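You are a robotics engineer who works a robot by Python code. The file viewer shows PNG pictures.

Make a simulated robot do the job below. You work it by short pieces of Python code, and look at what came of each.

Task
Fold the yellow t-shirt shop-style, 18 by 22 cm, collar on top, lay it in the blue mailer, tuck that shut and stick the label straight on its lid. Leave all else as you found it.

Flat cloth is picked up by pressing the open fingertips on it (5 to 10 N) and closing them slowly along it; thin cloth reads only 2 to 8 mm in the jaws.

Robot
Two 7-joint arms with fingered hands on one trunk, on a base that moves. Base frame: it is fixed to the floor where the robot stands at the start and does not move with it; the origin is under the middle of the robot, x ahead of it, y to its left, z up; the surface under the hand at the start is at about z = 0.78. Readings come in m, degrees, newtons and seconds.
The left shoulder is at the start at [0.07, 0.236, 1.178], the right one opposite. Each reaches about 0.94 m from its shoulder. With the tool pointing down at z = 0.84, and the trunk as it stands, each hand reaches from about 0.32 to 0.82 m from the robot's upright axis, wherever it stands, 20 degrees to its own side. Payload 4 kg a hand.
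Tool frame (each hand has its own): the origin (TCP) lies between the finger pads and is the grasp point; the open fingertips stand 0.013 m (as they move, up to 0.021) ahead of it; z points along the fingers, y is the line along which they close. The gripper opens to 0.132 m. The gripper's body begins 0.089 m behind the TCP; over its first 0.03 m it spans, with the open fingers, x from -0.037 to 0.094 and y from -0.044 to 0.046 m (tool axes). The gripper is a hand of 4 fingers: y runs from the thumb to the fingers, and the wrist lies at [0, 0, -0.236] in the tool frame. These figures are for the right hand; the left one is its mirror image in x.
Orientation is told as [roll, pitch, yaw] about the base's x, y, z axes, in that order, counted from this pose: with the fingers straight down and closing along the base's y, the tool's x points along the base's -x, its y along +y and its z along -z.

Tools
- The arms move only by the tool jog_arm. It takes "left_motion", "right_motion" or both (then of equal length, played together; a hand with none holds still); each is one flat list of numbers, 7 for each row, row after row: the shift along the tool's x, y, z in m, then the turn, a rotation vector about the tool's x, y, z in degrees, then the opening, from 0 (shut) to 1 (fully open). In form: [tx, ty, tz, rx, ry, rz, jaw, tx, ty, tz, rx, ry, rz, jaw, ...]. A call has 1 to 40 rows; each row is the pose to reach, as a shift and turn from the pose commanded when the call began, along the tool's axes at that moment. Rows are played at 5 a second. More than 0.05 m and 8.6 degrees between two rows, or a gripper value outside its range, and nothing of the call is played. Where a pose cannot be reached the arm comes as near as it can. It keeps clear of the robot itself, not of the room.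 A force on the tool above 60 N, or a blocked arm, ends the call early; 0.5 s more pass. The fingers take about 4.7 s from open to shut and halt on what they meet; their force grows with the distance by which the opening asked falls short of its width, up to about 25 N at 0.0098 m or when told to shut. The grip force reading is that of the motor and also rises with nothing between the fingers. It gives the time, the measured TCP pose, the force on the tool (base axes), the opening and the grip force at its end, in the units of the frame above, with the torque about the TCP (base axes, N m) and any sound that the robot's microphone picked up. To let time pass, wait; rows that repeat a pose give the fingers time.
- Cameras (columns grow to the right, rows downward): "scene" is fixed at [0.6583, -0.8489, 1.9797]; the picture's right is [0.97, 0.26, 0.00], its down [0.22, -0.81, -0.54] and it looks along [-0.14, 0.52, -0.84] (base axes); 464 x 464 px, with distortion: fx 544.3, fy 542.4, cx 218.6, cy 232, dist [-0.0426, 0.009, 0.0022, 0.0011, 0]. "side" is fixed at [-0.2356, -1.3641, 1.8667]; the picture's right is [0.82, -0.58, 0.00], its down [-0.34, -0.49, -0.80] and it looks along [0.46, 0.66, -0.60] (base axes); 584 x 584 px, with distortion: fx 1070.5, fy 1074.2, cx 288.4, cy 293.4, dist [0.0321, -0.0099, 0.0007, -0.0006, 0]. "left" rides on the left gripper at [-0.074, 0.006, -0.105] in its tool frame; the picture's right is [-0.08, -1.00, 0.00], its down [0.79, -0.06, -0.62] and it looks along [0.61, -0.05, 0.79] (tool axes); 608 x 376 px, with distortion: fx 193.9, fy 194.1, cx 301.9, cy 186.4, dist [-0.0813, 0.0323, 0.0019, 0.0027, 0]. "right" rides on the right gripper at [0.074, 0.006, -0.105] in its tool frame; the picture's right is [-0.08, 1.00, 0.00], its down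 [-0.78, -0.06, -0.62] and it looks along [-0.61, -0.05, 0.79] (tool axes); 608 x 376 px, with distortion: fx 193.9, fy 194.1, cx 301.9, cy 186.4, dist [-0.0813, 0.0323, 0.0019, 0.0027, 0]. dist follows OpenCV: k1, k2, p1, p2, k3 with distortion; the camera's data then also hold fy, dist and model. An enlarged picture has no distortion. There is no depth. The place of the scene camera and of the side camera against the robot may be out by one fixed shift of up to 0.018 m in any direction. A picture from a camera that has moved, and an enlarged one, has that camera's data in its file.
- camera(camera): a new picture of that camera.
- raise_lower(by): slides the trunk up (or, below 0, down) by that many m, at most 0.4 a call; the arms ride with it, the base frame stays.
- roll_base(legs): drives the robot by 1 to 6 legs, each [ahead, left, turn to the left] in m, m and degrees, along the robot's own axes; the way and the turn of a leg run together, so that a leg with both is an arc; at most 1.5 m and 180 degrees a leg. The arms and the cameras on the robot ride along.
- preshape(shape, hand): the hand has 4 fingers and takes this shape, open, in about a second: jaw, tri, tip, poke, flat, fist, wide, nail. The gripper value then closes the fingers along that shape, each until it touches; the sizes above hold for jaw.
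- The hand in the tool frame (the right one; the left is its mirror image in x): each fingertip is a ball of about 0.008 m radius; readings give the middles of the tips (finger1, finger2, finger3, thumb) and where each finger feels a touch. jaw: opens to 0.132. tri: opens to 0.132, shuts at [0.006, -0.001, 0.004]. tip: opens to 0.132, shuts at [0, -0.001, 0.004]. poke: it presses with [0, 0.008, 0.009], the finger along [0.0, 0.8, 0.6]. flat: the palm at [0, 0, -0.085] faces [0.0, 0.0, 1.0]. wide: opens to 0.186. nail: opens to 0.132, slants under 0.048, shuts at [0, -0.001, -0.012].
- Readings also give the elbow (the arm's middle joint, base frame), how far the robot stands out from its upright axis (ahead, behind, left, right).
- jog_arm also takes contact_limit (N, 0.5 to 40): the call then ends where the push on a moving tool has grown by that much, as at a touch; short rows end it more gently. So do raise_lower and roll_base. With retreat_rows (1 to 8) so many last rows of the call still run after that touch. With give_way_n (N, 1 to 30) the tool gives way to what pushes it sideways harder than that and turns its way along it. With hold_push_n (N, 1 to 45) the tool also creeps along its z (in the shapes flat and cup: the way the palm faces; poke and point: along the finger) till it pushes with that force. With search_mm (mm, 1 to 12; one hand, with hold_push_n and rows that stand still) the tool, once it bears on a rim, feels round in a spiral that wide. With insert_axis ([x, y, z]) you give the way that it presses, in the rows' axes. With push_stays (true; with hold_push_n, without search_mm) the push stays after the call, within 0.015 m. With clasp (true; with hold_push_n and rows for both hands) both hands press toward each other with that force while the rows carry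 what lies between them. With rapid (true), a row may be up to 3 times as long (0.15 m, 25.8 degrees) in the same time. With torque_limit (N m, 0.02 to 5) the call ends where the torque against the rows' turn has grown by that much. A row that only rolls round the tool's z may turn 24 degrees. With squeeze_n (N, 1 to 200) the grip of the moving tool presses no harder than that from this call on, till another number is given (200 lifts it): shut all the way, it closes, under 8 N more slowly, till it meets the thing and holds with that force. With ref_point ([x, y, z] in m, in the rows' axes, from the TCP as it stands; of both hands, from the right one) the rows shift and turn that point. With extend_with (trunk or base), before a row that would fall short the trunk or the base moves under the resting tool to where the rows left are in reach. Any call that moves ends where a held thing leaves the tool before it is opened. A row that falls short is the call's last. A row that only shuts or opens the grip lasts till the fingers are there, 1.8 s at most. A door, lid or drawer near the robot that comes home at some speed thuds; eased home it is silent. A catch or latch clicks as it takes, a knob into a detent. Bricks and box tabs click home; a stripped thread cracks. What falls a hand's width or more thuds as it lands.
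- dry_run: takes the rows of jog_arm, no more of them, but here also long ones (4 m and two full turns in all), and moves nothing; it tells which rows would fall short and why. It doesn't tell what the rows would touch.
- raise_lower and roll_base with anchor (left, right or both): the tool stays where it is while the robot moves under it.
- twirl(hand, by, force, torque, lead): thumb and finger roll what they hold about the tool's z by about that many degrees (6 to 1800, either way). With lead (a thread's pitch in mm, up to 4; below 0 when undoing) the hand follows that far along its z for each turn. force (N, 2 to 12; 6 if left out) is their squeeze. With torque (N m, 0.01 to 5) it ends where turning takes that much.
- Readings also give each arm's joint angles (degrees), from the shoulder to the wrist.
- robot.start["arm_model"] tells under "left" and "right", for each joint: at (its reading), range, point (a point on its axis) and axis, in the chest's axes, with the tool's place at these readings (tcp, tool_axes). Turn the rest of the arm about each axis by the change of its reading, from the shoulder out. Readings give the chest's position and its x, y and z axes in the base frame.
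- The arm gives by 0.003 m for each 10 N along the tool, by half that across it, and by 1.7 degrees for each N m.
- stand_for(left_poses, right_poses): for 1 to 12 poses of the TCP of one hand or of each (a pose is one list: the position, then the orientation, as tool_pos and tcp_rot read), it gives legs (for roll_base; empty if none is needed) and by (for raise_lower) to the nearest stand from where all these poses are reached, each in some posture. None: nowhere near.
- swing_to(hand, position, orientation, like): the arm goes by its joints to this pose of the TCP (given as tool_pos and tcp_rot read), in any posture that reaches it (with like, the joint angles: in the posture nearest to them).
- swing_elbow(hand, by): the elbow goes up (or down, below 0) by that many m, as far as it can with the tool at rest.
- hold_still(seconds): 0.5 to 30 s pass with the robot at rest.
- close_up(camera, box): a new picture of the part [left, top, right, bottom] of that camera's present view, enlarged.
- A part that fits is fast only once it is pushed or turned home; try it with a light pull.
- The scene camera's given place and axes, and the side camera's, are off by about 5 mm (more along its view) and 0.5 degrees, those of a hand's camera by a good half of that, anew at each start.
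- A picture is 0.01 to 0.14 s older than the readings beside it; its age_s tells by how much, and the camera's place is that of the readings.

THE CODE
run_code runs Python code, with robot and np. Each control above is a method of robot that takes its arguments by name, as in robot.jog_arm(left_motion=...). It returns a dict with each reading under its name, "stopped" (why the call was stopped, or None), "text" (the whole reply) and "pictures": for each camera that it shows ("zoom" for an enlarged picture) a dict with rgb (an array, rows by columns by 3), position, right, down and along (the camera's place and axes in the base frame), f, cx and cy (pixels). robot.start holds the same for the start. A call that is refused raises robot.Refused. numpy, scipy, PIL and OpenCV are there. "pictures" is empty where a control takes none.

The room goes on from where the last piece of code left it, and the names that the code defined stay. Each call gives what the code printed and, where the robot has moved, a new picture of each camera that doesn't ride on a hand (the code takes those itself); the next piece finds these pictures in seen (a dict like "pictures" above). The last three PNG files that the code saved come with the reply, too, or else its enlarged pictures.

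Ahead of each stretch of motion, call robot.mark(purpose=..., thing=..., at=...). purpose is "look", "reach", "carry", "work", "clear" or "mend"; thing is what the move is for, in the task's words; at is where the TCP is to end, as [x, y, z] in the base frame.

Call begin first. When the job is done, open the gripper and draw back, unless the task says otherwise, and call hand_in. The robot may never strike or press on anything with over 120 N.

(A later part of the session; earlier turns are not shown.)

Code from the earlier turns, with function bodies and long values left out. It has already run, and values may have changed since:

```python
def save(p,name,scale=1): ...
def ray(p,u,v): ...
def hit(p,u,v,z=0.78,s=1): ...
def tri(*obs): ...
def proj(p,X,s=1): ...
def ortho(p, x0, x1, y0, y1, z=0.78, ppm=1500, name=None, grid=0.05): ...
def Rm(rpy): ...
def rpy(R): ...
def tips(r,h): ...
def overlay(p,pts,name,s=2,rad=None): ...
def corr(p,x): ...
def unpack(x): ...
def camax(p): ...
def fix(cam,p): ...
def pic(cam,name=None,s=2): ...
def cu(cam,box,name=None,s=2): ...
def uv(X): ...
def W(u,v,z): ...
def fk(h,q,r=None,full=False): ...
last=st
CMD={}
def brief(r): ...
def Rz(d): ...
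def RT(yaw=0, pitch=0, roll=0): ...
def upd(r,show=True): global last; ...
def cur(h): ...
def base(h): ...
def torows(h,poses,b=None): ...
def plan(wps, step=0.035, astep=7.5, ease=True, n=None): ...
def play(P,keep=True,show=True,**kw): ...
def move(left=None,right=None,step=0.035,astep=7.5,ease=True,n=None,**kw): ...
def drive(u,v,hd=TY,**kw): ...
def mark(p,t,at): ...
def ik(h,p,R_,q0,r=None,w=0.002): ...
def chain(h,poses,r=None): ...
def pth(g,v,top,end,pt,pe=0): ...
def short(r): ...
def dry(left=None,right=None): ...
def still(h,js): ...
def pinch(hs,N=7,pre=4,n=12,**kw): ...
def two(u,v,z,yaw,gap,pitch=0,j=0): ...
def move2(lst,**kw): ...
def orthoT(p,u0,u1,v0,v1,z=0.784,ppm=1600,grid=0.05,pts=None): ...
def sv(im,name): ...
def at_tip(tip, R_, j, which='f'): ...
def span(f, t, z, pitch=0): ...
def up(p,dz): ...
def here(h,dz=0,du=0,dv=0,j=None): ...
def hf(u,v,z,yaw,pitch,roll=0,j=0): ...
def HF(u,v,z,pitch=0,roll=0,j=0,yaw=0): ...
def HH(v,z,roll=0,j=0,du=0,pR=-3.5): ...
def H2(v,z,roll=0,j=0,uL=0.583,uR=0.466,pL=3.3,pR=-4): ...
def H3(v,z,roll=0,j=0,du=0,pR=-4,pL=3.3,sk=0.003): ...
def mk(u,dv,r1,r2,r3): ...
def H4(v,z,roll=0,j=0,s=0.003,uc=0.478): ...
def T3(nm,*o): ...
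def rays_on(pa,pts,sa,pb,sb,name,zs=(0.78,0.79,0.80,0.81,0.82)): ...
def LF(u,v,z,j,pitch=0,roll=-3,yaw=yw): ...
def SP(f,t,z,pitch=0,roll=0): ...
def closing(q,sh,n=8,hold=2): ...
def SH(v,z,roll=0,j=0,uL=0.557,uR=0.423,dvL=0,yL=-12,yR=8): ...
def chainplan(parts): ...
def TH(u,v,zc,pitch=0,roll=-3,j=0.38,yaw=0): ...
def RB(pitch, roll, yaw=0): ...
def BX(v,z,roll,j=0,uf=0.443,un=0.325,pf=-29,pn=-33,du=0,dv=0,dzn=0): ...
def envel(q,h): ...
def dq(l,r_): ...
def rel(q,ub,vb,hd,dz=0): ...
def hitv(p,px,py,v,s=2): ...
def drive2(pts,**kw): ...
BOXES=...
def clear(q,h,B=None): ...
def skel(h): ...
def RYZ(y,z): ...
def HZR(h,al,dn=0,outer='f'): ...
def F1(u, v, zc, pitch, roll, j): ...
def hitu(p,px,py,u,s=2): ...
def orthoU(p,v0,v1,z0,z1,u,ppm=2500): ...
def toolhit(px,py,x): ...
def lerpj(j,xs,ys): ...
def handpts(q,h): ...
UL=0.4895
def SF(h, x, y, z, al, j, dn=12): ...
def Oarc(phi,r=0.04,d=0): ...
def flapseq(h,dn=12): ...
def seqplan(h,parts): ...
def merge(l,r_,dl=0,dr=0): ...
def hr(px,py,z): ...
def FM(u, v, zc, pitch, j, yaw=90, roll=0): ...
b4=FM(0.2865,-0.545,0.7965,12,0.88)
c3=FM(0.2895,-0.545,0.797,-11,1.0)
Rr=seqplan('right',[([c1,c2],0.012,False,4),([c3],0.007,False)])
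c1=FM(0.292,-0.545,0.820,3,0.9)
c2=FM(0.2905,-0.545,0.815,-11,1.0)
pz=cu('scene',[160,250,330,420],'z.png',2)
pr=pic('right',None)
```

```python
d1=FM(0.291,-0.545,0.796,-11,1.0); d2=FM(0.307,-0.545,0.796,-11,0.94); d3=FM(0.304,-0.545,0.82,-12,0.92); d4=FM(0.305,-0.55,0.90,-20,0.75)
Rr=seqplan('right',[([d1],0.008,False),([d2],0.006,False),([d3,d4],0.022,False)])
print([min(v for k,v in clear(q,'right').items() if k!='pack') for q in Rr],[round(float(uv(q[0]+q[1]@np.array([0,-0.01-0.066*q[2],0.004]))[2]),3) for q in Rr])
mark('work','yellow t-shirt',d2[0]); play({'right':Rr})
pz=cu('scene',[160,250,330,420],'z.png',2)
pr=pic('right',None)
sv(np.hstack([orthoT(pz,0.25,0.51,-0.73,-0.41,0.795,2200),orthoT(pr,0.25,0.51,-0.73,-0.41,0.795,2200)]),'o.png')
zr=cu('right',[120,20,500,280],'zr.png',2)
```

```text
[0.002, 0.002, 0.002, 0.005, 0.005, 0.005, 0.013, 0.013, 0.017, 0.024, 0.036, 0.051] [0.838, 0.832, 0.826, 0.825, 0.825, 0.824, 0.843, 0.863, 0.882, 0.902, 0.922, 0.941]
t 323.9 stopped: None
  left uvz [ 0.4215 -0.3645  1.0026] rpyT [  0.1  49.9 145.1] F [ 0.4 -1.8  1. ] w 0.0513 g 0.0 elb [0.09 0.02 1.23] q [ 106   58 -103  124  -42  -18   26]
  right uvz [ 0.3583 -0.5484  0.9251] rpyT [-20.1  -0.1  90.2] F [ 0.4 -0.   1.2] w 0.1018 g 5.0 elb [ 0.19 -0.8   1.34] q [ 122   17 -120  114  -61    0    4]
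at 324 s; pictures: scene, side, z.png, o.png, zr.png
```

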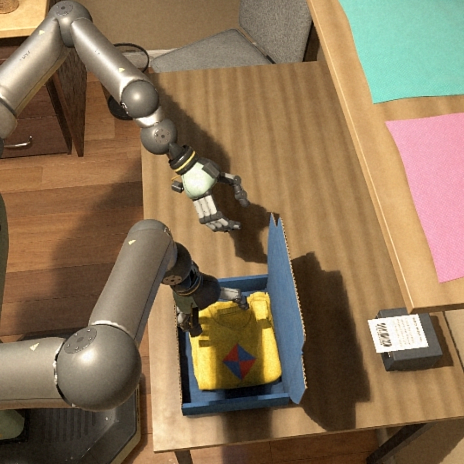

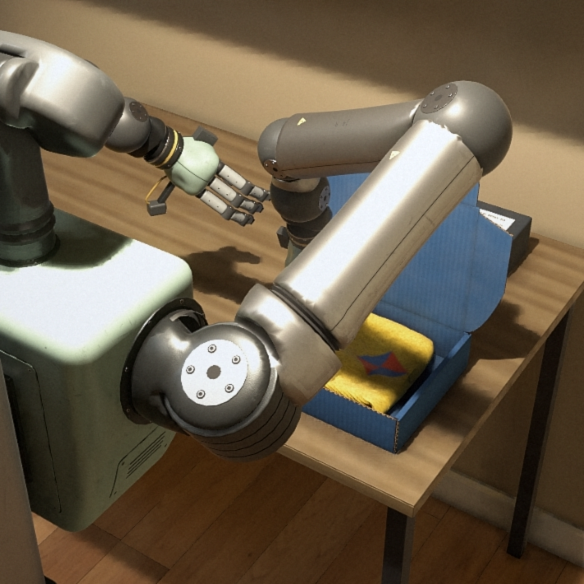

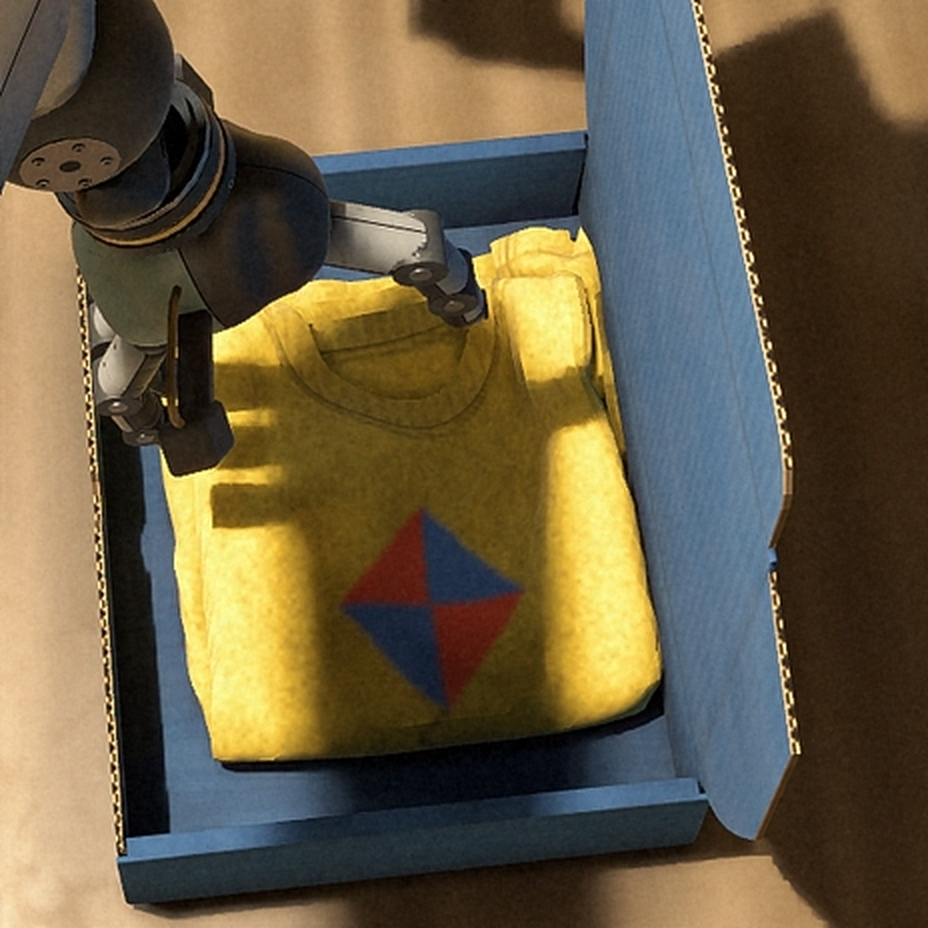

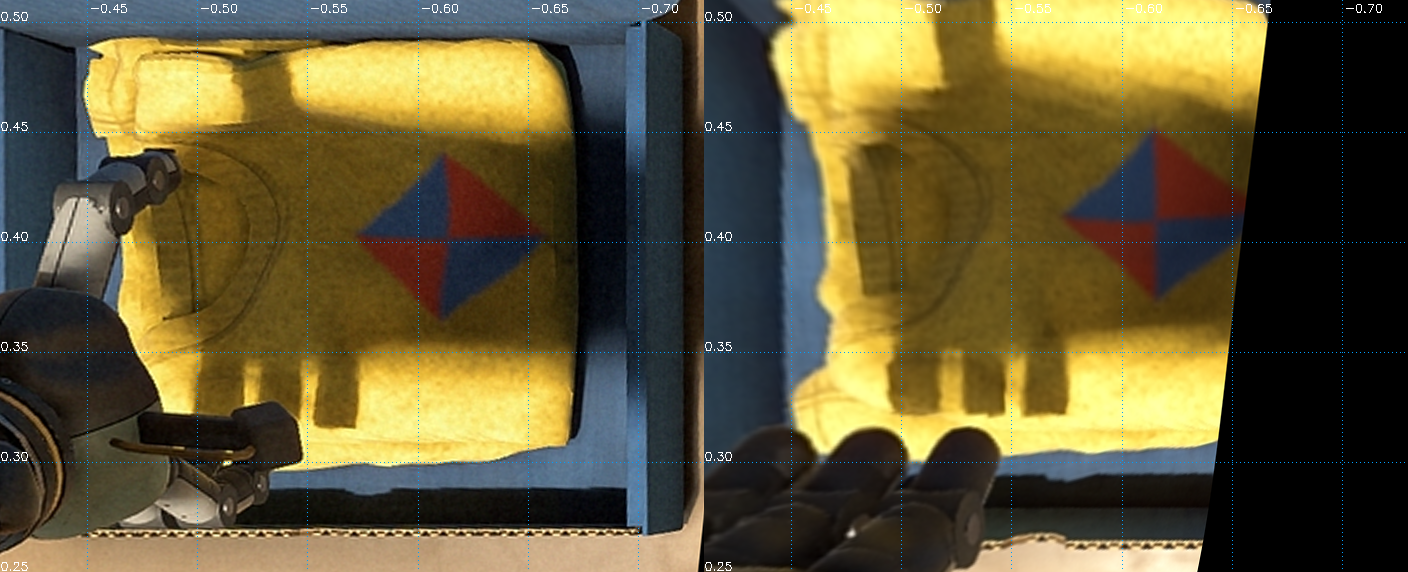

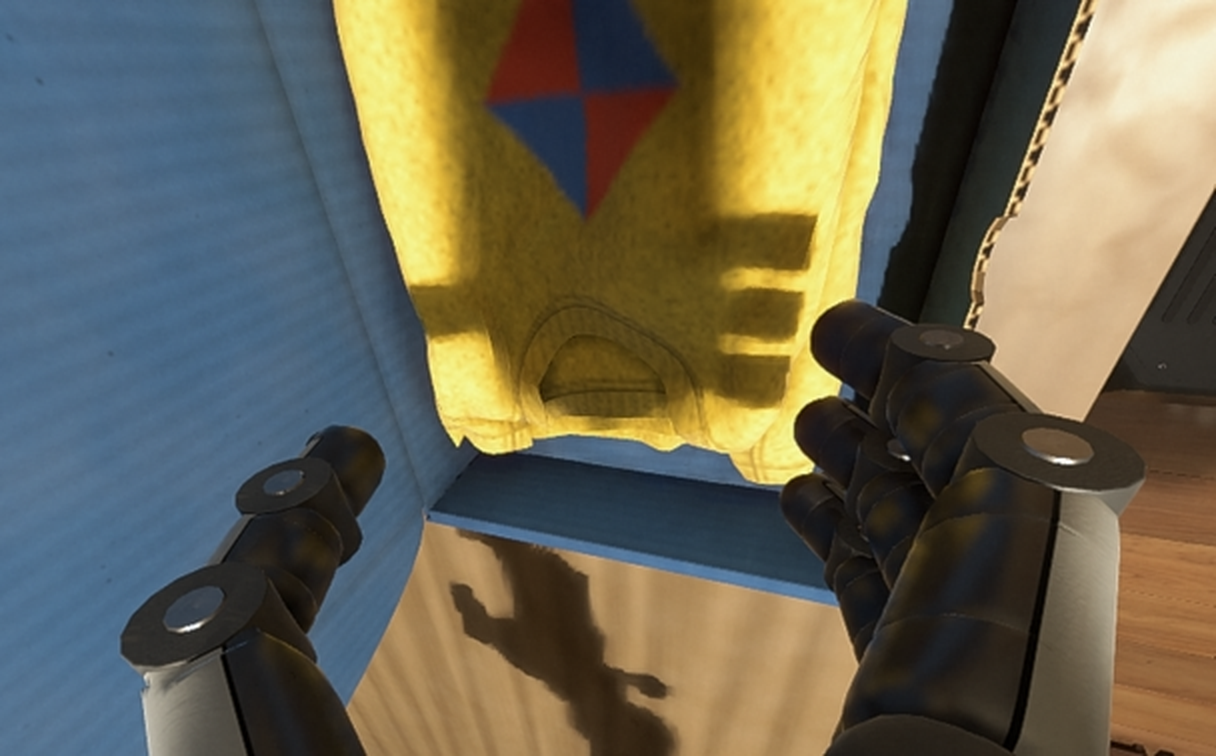

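```python
ZC=1.069
def FT(x,y,al,j,v=-0.60):   # thumb ball x above the front crease, y ahead of the lid
    R_=RT(90,-al,0); return (W(UL-y,v,ZC+x)-R_@np.array([0,-(0.010+0.066*j),0.004]),R_,j)
def FP(x,y,al,j,v=-0.60):   # middle of the tips
    R_=RT(90,-al,0); return (W(UL-y,v,ZC+x)-R_@np.array([0,-0.001,0.004]),R_,j)
e1=(W(0.385,-0.58,1.03),RT(90,-42,0),0.5); e2=FP(0.052,0.045,56,0.4); e3=FP(0.036,0.004,57,0.3); e4=FP(0.033,0.003,58,0.14); e5=FP(0.024,0.033,62,0); e6=FT(*Oarc(95,0.036,0.008),75,0.12)
chain('right',[e1,e2,e3,e4,e5,e6]); print(dq(None,[e1,e2,e3,e4,e5,e6]))
for q in(e1,e2,e3,e4): print(clear(q,'right'))
```

```text
r [ 0.385 -0.58   1.03 ] [ 134   22 -119  126  -66  -15   10] err 0.000 0.0 elb [ 0.14 -0.83  1.4 ] wr [ 0.23 -0.58  1.21]
r [ 0.441 -0.6    1.122] [ 139   26 -120  122  -65  -22    3] err 0.000 0.0 elb [ 0.12 -0.85  1.41] wr [ 0.24 -0.6   1.25]
r [ 0.482 -0.6    1.106] [ 135   25 -122  116  -60  -25   -3] err 0.000 0.0 elb [ 0.14 -0.85  1.4 ] wr [ 0.28 -0.6   1.24]
r [ 0.483 -0.6    1.103] [ 134   25 -123  116  -60  -27   -2] err 0.000 0.0 elb [ 0.14 -0.84  1.39] wr [ 0.28 -0.6   1.23]
r [ 0.452 -0.6    1.094] [ 135   23 -124  124  -63  -35    7] err 0.000 0.0 elb [ 0.14 -0.84  1.4 ] wr [ 0.24 -0.6   1.2 ]
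r [ 0.436 -0.6    1.059] [ 129   11 -131  129  -79  -57   37] err 0.000 0.0 elb [ 0.18 -0.76  1.38] wr [ 0.21 -0.6   1.12]
ok
{'front': 0.16, 'leftw': 0.181, 'rightw': 0.174, 'lid': 0.06, 'floor': 0.208, 'pack': 0.179}
{'front': 0.262, 'leftw': 0.269, 'rightw': 0.247, 'lid': 0.025, 'floor': 0.3, 'pack': 0.271}
{'front': 0.267, 'leftw': 0.257, 'rightw': 0.235, 'lid': 0.0, 'floor': 0.287, 'pack': 0.258}
{'front': 0.269, 'leftw': 0.261, 'rightw': 0.239, 'lid': -0.009, 'floor': 0.291, 'pack': 0.262}
at 324 s; pictures: scene, side
```

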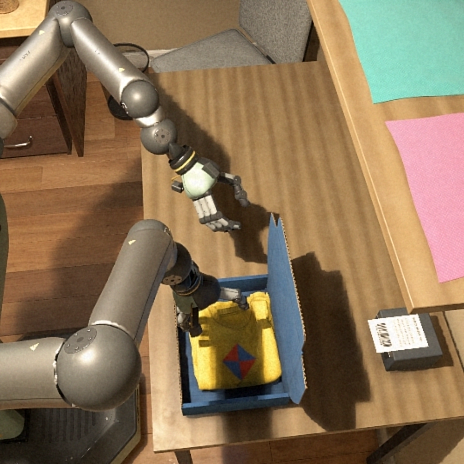

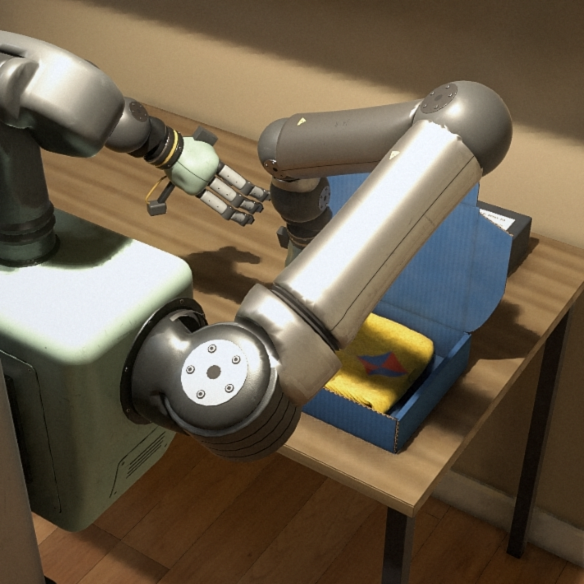

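```python
e2=FP(0.050,0.040,55,0.42); e3=FP(0.046,0.004,57,0.38)
Rr=plan({'right':[e1,e2,e3]},step=0.026,astep=6)['right']
print(len(Rr),[clear(q,'right')['lid'] for q in Rr])
mark('reach','blue mailer',e3[0]); play({'right':Rr})
pz=cu('scene',[160,200,380,420],'z.png',2)
pr=pic('right','r.png',2)
pz2=cu('side',[260,80,560,460],'z2.png',1.6)
```

```text
13 [0.066, 0.067, 0.067, 0.065, 0.063, 0.059, 0.052, 0.042, 0.032, 0.025, 0.016, 0.012, 0.012]
t 327.0 stopped: None
  left uvz [ 0.4216 -0.3646  1.0024] rpyT [  0.1  49.9 145.1] F [-0.1 -1.6  1.1] w 0.0513 g 0.0 elb [0.09 0.02 1.23] q [ 106   58 -103  124  -42  -18   26]
  right uvz [ 0.4821 -0.5986  1.117 ] rpyT [-56.9  -0.1  90.1] F [ 0.9 -0.   2.4] w 0.0508 g 0.1 elb [ 0.13 -0.85  1.4 ] q [ 136   26 -121  116  -61  -24   -3]
at 327 s; pictures: scene, side, z.png, r.png, z2.png
```

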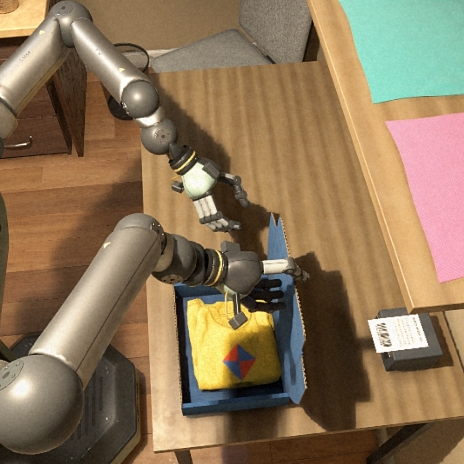

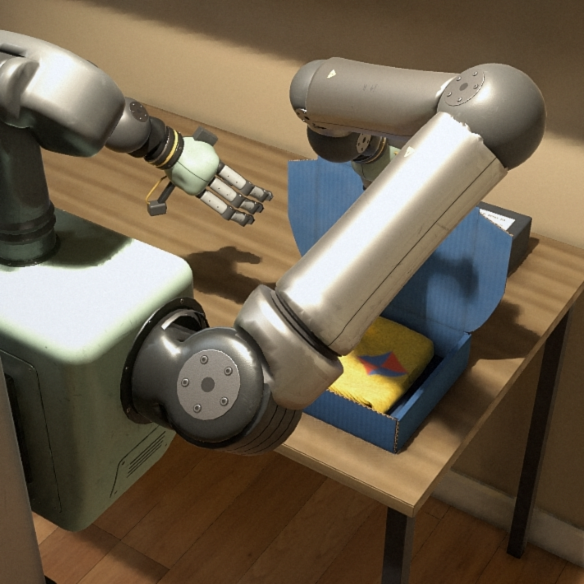

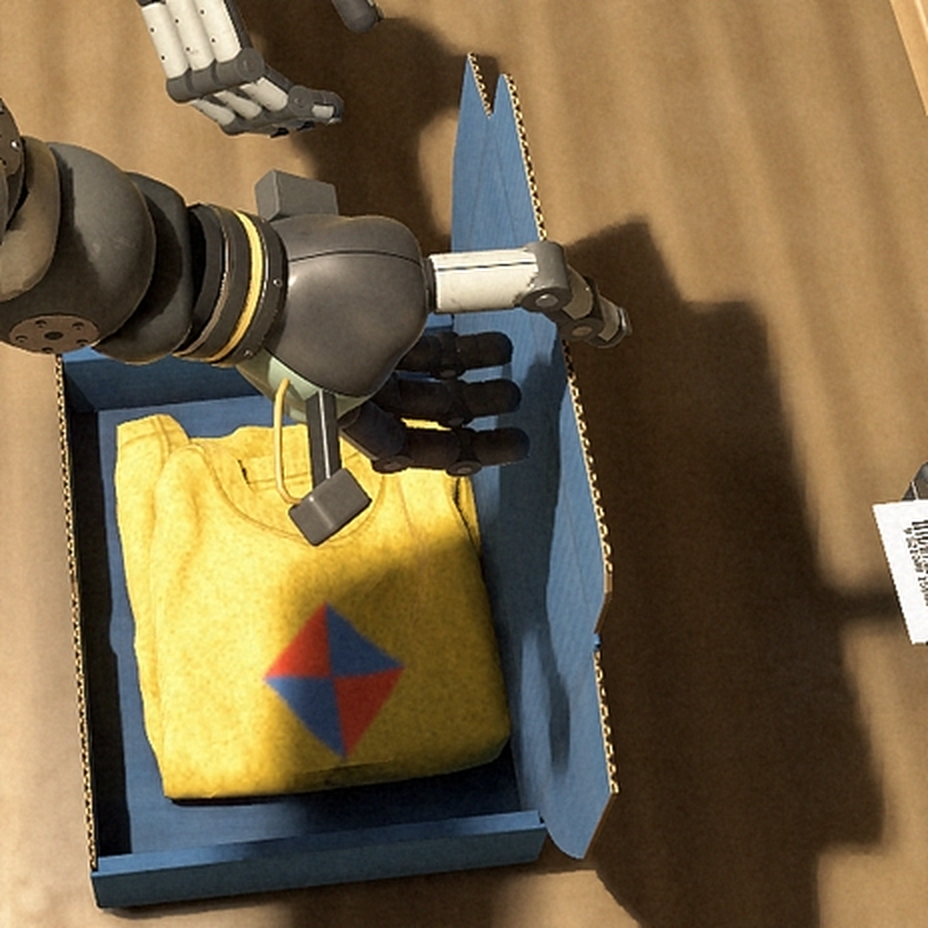

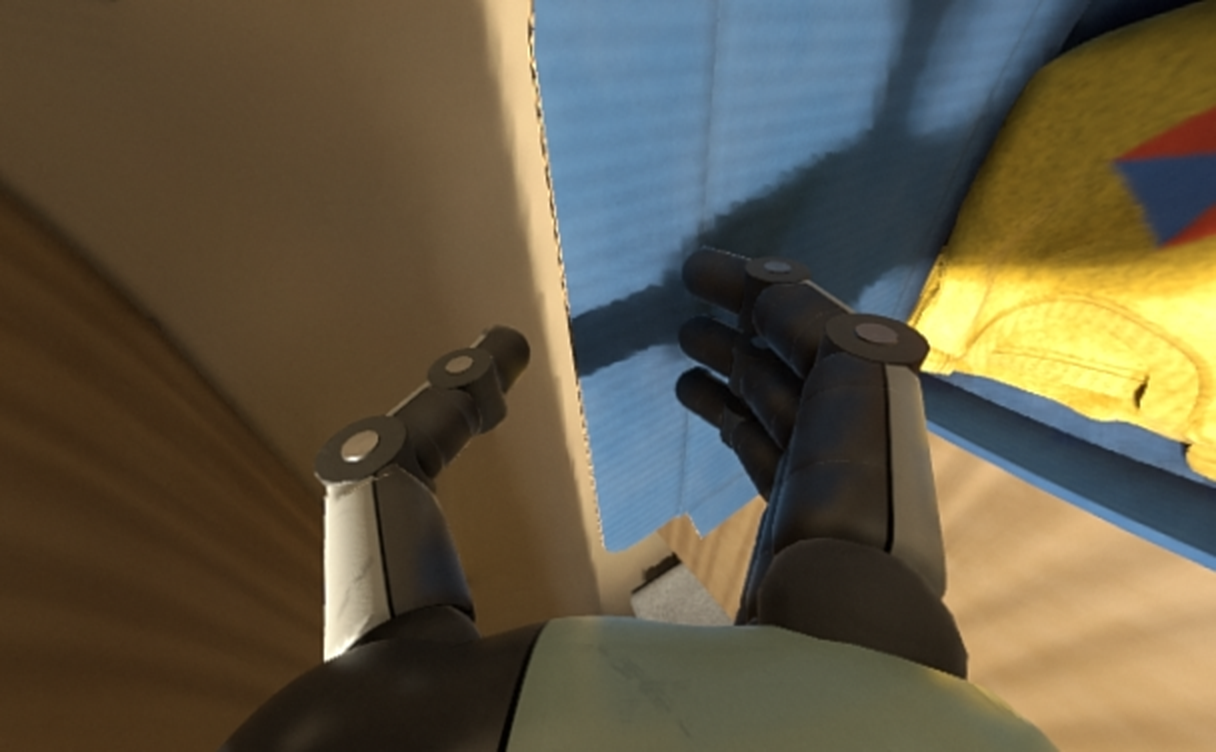

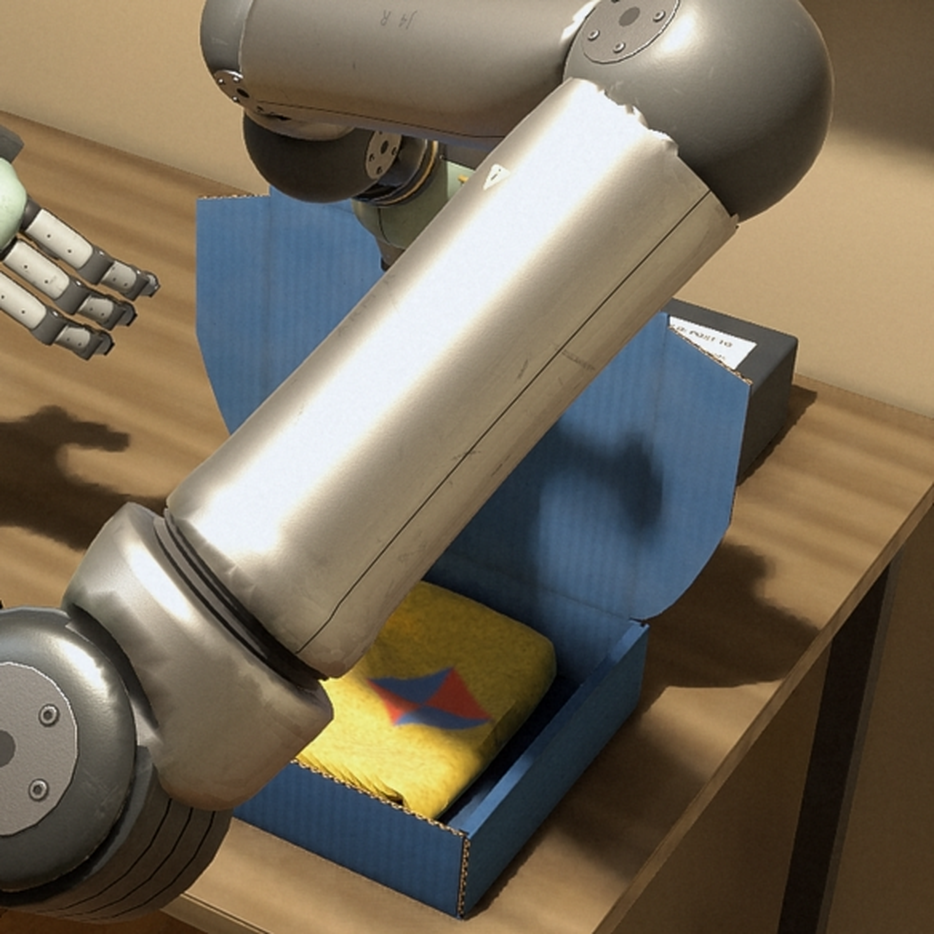

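```python
rows=[(0.044,0.004,57,0.34),(0.042,0.004,57,0.30),(0.040,0.004,58,0.26),(0.038,0.004,58,0.22),(0.036,0.005,59,0.18),(0.035,0.007,60,0.14),(0.034,0.010,61,0.10),(0.032,0.015,62,0.06),(0.029,0.021,63,0.02),(0.026,0.027,64,0),(0.023,0.031,65,0),(0.021,0.033,66,0)]
Rr=[FP(*r) for r in rows]
mark('work','blue mailer',Rr[-1][0]); play({'right':Rr},squeeze_n=9)
pz=cu('scene',[160,200,380,420],'z.png',2)
pr=pic('right','r.png',2); pl=pic('left','l.png',2)
```

```text
t 329.7 stopped: None
  left uvz [ 0.4208 -0.3643  1.0027] rpyT [  0.1  50.  145.1] F [ 0.2 -1.7  1.1] w 0.0513 g 0.1 elb [0.09 0.02 1.23] q [ 106   58 -103  124  -42  -17   26]
  right uvz [ 0.4518 -0.5981  1.0948] rpyT [-66.    0.2  89.9] F [-0.2  0.2 11.9] w 0.0213 g 9.6 elb [ 0.14 -0.83  1.4 ] q [ 134   22 -124  126  -66  -40   12]
at 330 s; pictures: scene, side, z.png, r.png, l.png
```

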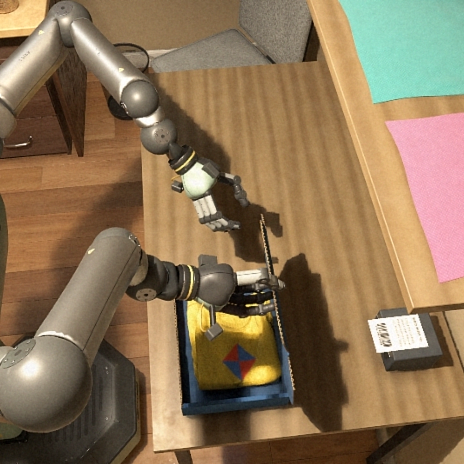

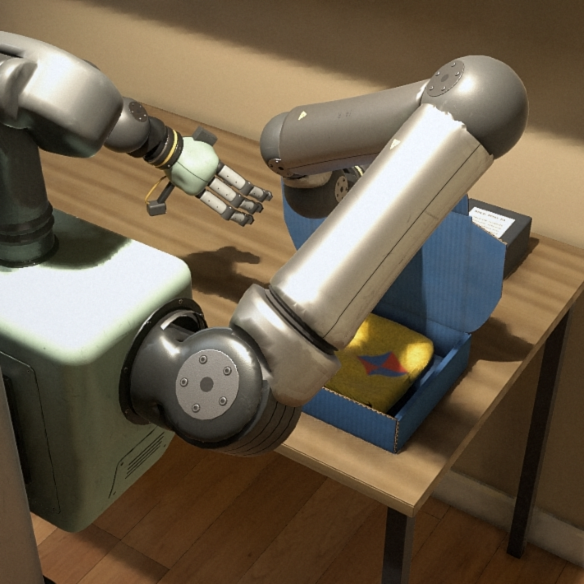

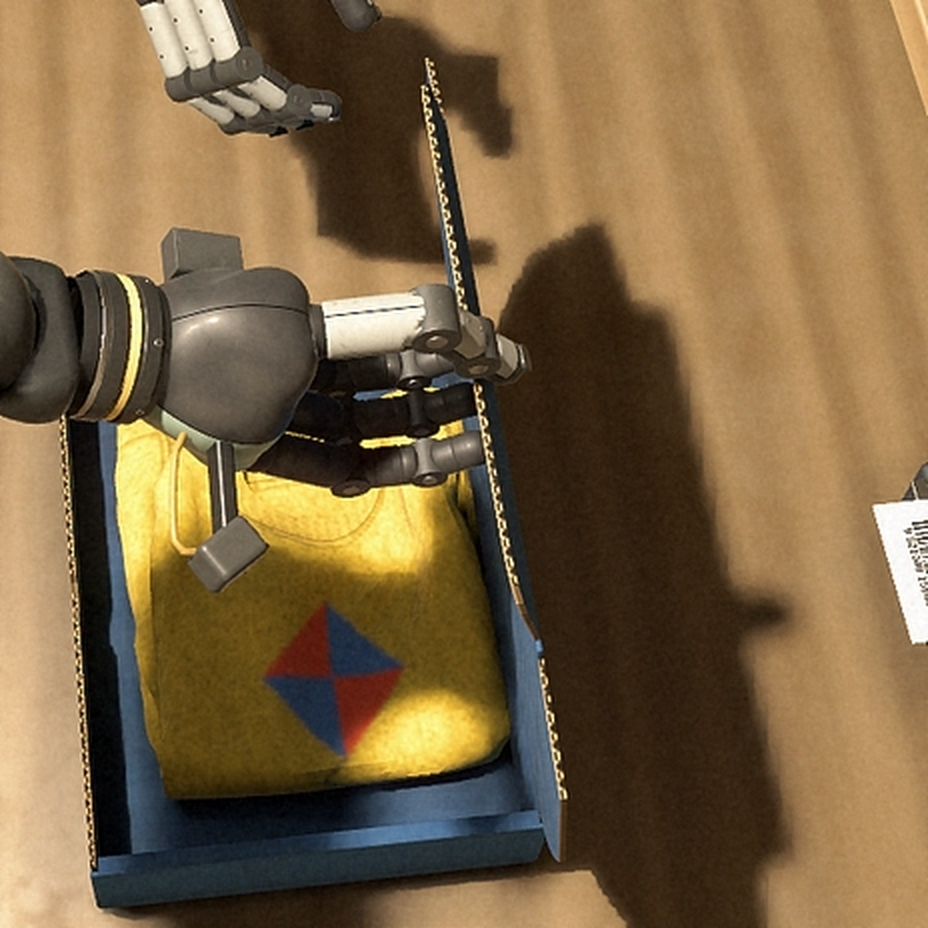

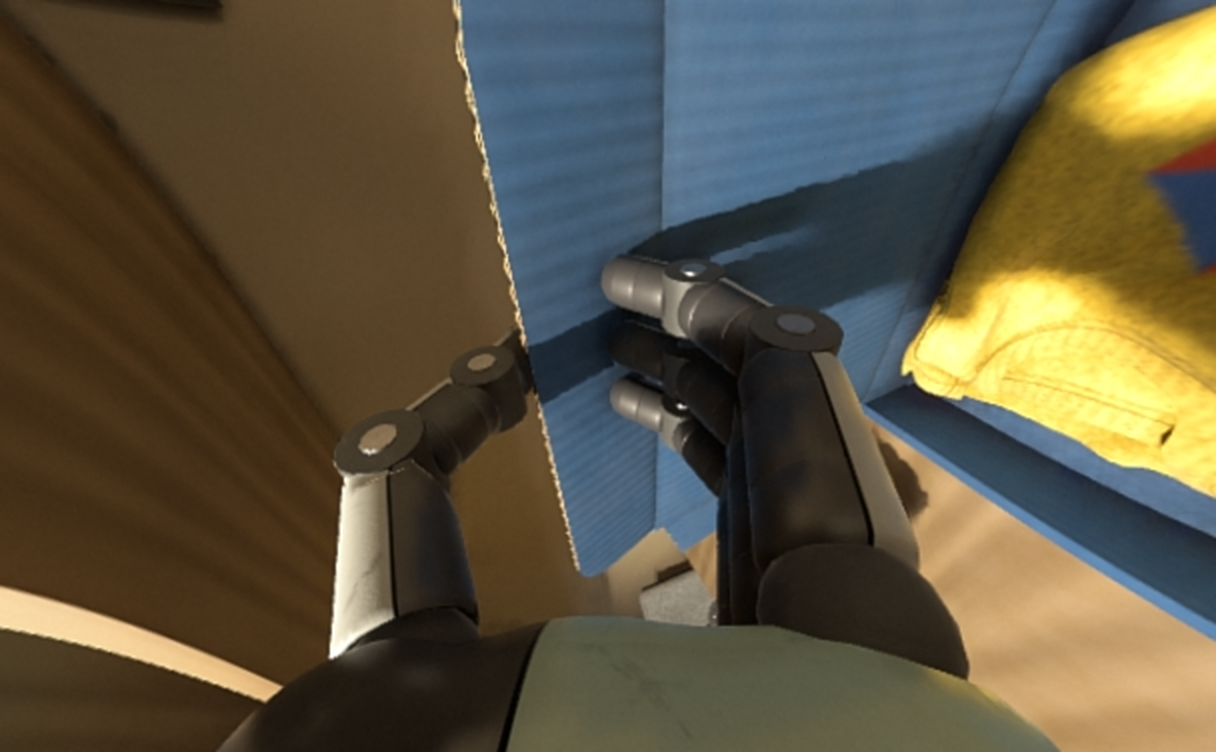

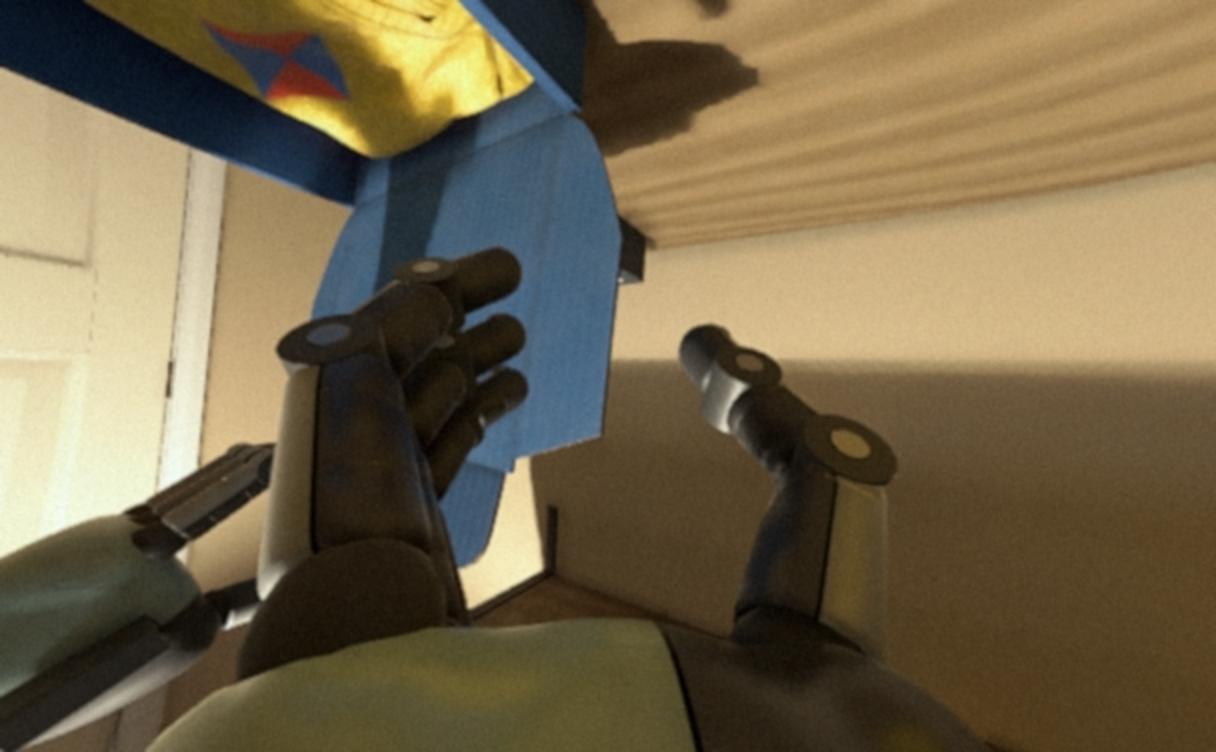

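```python
HU,HZ_=0.4895,0.851
def lidang(p,px,py,R_=0.218,s=2):
    o,d=ray(p,(px+.5)/s-.5,(py+.5)/s-.5); o=uv(o); d=uv(d)
    a=d[0]**2+d[2]**2; b=2*((o[0]-HU)*d[0]+(o[2]-HZ_)*d[2]); c=(o[0]-HU)**2+(o[2]-HZ_)**2-R_**2
    X=o+d*(-b-np.sqrt(b*b-4*a*c))/(2*a); return X,np.degrees(np.arctan2(X[2]-HZ_,HU-X[0]))
print('crease',hitv(pz,539,648,-0.705),lidang(pz,539,648))
def line2(obs):
    # a line along v seen in several pictures -> (u,z)
    A=[];B=[]
    for p,px,py,s in obs:
        o,d=ray(p,(px+.5)/s-.5,(py+.5)/s-.5); o=uv(o); d=uv(d); n=np.array([-d[2],d[0]]); n/=np.linalg.norm(n); A.append(n); B.append(n@o[[0,2]])
    return np.linalg.lstsq(np.array(A),np.array(B),rcond=None)[0]
cr=line2([(pz,539,648,2),(pr,662,200,2)]); ed=line2([(pz,497,510,2),(pr,503,250,2)])
print(cr,ed,np.linalg.norm(ed-cr),'lid',np.degrees(np.arctan2(cr[1]-HZ_,HU-cr[0])),'flap dir',np.degrees(np.arctan2(ed[1]-cr[1],cr[0]-ed[0])))
print([uv(t).round(4) for t in tips(last,'right')]); print(last['text'])
```

```text
crease [ 0.4666 -0.705   1.0735] (array([ 0.4675, -0.7031,  1.0679]), np.float64(84.20809706880978))
[0.4673 1.0693] [0.4513 1.1233] 0.056294974690615215 lid 84.18419265297365 flap dir 73.55940186881504
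[array([ 0.4517, -0.6212,  1.0853]), array([ 0.4521, -0.5979,  1.0848]), array([ 0.4517, -0.5754,  1.0857]), array([ 0.4651, -0.5972,  1.1178])]
clock: 329.7
left_tool_pos: [0.5234, -0.1893, 1.0027]
left_tcp_rot: [0.1, 50.0, 166.1]
left_contact_force: [0.8, -1.5, 1.1]
left_wrist_torque: [0.18, 0.23, 0.16]
left_gripper_width: 0.0513
left_gripper_force: 0.1
left_shape: jaw
left_fingertips: [[-0.023, 0.0344, 0.0053], [0.0, 0.0339, 0.0061], [0.0222, 0.0346, 0.0044], [0.0003, -0.0351, 0.004]]
left_joint angles: [106.2, 57.8, -103.3, 123.9, -41.7, -17.4, 26.0]
left_elbow: [0.078, 0.056, 1.229]
right_tool_pos: [0.6361, -0.3965, 1.0948]
right_tcp_rot: [-66.0, 0.2, 110.9]
right_contact_force: [-0.2, 0.1, 11.9]
right_wrist_torque: [-0.25, 0.61, -0.07]
right_gripper_width: 0.0213
right_gripper_force: 9.6
right_shape: jaw
right_fingertips: [[0.023, 0.0088, 0.0039], [-0.0003, 0.009, 0.0044], [-0.0228, 0.0083, 0.0036], [-0.0009, -0.0264, 0.0028]]
right_touch: [[0.0231, 0.0078, 0.0133], [-0.0006, 0.0065, 0.0134], [-0.0223, 0.0081, 0.0132], [0.0008, -0.023, -0.0075]]
right_joint angles: [134.4, 21.8, -124.0, 125.8, -66.2, -40.4, 11.7]
right_elbow: [0.4291, -0.7228, 1.397]
right joints allow a turn about the tool's z of: [160.0, -190.0]
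trunk travel left (down, up): [-0.657, 0.283]
robot x, y, heading: [0.0089, -0.5243, 21.5]
stands out: [0.66, 0.29, 0.59, 0.42]
chest position: [0.01, -0.5199, 1.1766]
chest axes: [[0.9319, 0.3627, -0.0022], [-0.3627, 0.9319, -0.001], [0.0016, 0.0018, 1.0]]
at 330 s; pictures: none, as the robot has not moved
```

```python
rows=[(0.021,0.034,69,0),(0.021,0.036,72,0),(0.0205,0.040,73,0),(0.019,0.045,73,0),(0.016,0.050,74,0),(0.012,0.054,74,0),(0.006,0.057,75,0),(0.0,0.058,75,0),(-0.004,0.058,75,0)]
Rr=[FP(*r) for r in rows]; ok=dq(None,Rr); print(ok)
mark('work','blue mailer',Rr[-1][0]); play({'right':Rr},squeeze_n=13)
pz=cu('scene',[160,200,380,420],'z.png',2)
pr=pic('right','r.png',2); pl=pic('left','l.png',2)
print([l for l in last['text'].split('\n') if l.startswith('right_t') or 'sound' in l or 'fingertips' in l])
```

```text
ok
t 332.0 stopped: None
  left uvz [ 0.4207 -0.3643  1.0031] rpyT [  0.1  50.  145.1] F [ 0.3 -2.   0.8] w 0.0513 g 0.1 elb [0.09 0.02 1.23] q [ 106   58 -103  124  -42  -17   26]
  right uvz [ 0.4265 -0.5977  1.0677] rpyT [-74.8   0.1  90.1] F [-0.7  0.4  8.5] w 0.0154 g 13.1 elb [ 0.15 -0.73  1.41] q [ 135    5 -135  132  -76  -53   43]
['left_fingertips: [[-0.023, 0.0344, 0.0053], [0.0, 0.0339, 0.0061], [0.0222, 0.0346, 0.0044], [0.0003, -0.0351, 0.004]]', 'right_tool_pos: [0.6124, -0.4051, 1.0677]', 'right_tcp_rot: [-74.8, 0.1, 111.1]', 'right_fingertips: [[0.0236, 0.005, 0.0028], [0.0003, 0.0053, 0.003], [-0.0232, 0.0051, 0.0034], [0.0001, -0.0191, 0.0006]]', 'right_touch: [[0.0235, 0.0014, 0.0104], [0.0007, 0.0006, 0.0086], [-0.023, 0.0006, 0.0088], [0.0, -0.0239, -0.0234]]']
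at 332 s; pictures: scene, side, z.png, r.png, l.png
```

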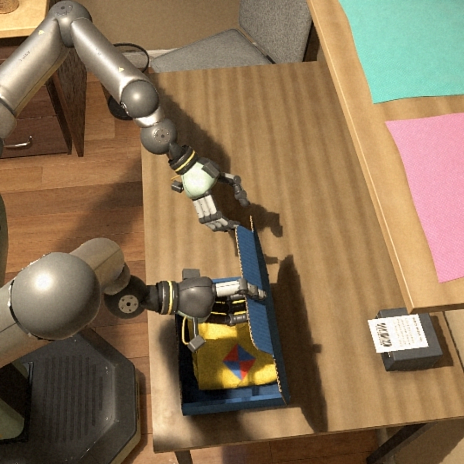

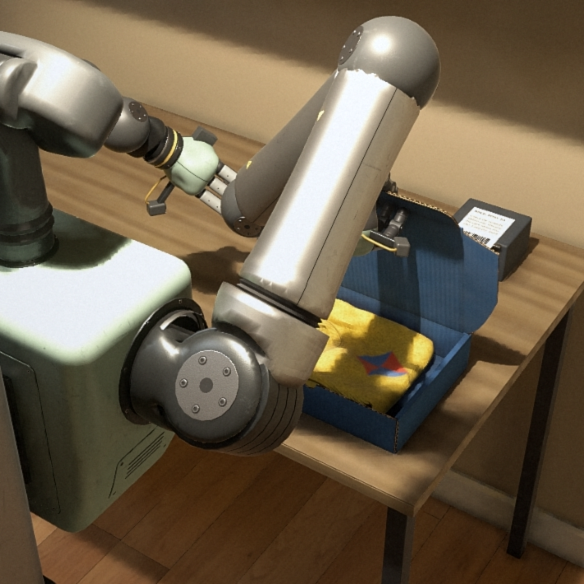

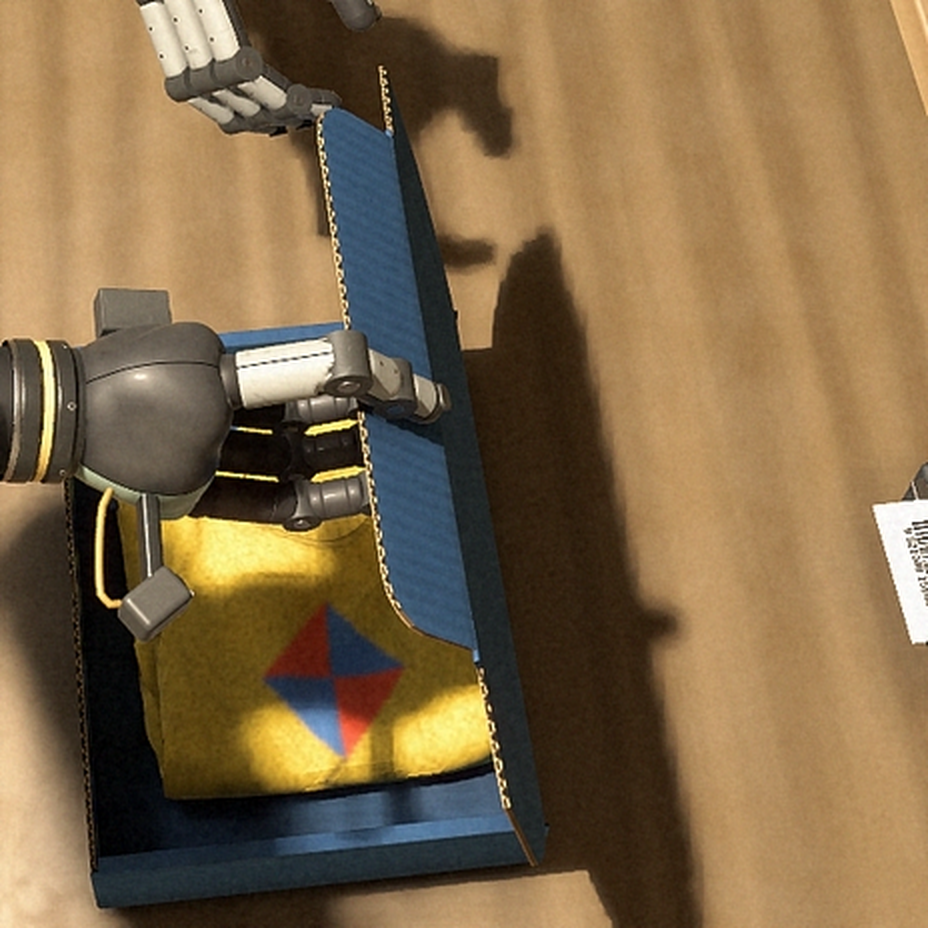

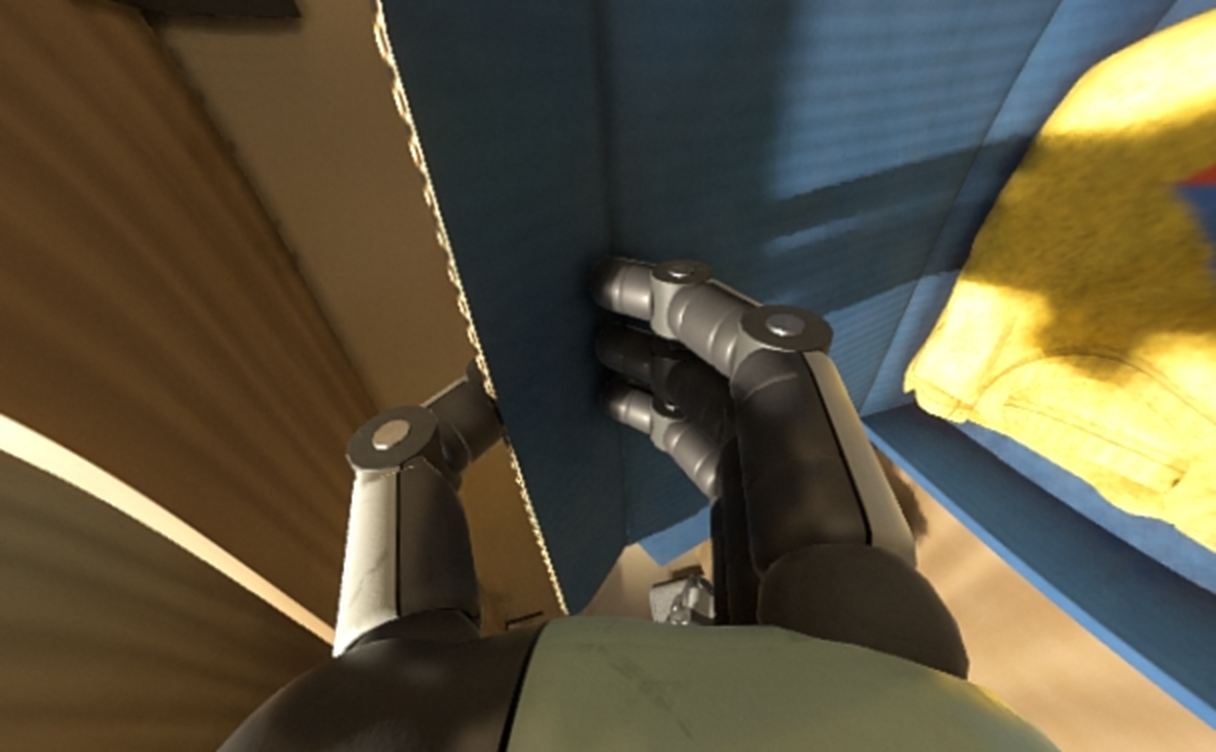

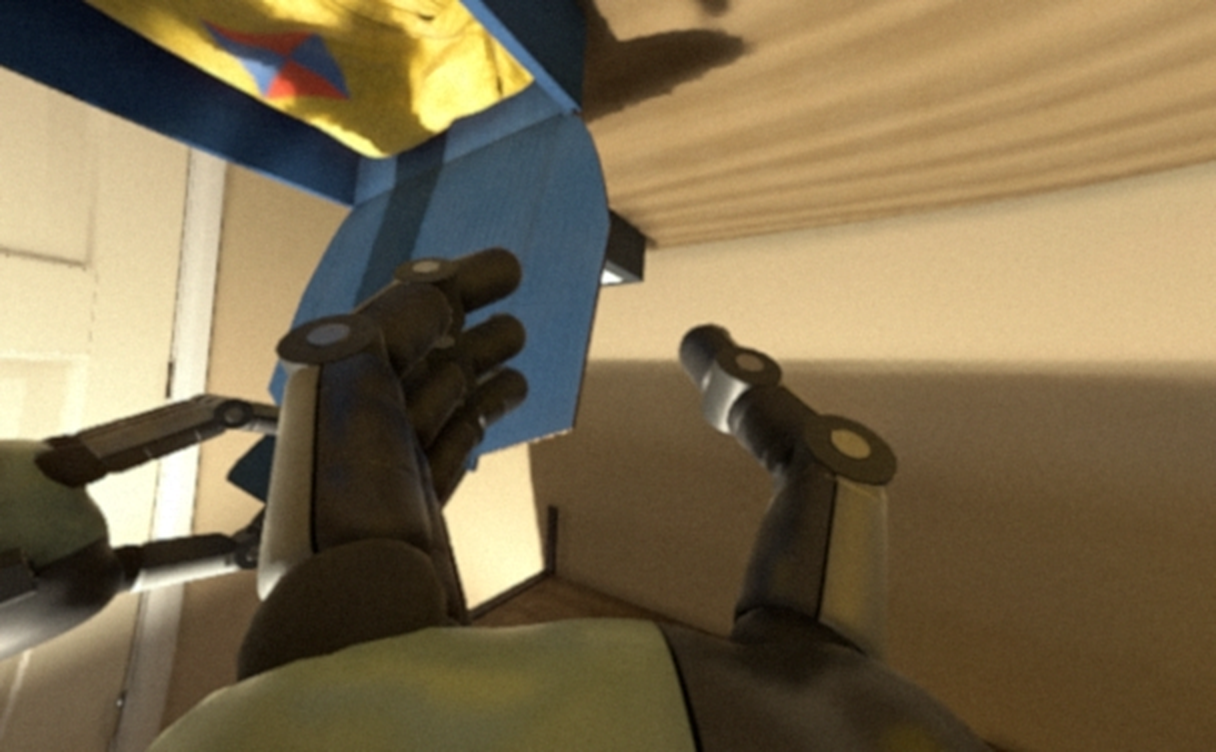

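```python
def angs(cobs,eobs):
    cr=line2(cobs); ed=line2(eobs); th=np.degrees(np.arctan2(cr[1]-HZ_,HU-cr[0])); fd=np.degrees(np.arctan2(ed[1]-cr[1],cr[0]-ed[0]))
    print('crease',cr.round(4),'edge',ed.round(4),'len %.3f lid %.1f flap dir %.1f phi %.1f'%(np.linalg.norm(ed-cr),th,fd,th-fd)); return cr,ed
angs([(pz,476,655,2),(pr,606,200,2)],[(pz,376,540,2),(pr,443,240,2)])
print([uv(t).round(4) for t in tips(last,'right')]); print(last['right_wrist_torque'],last['right_contact_force'])
```

```text
crease [0.4419 1.0635] edge [0.4034 1.1054] len 0.057 lid 77.4 flap dir 47.4 phi 30.0
[array([ 0.428 , -0.6213,  1.0622]), array([ 0.4281, -0.598 ,  1.0618]), array([ 0.4285, -0.5745,  1.0618]), array([ 0.4321, -0.5977,  1.086 ])]
[-0.3, 0.79, -0.07] [-0.8, 0.1, 8.5]
at 332 s; pictures: none, as the robot has not moved
```

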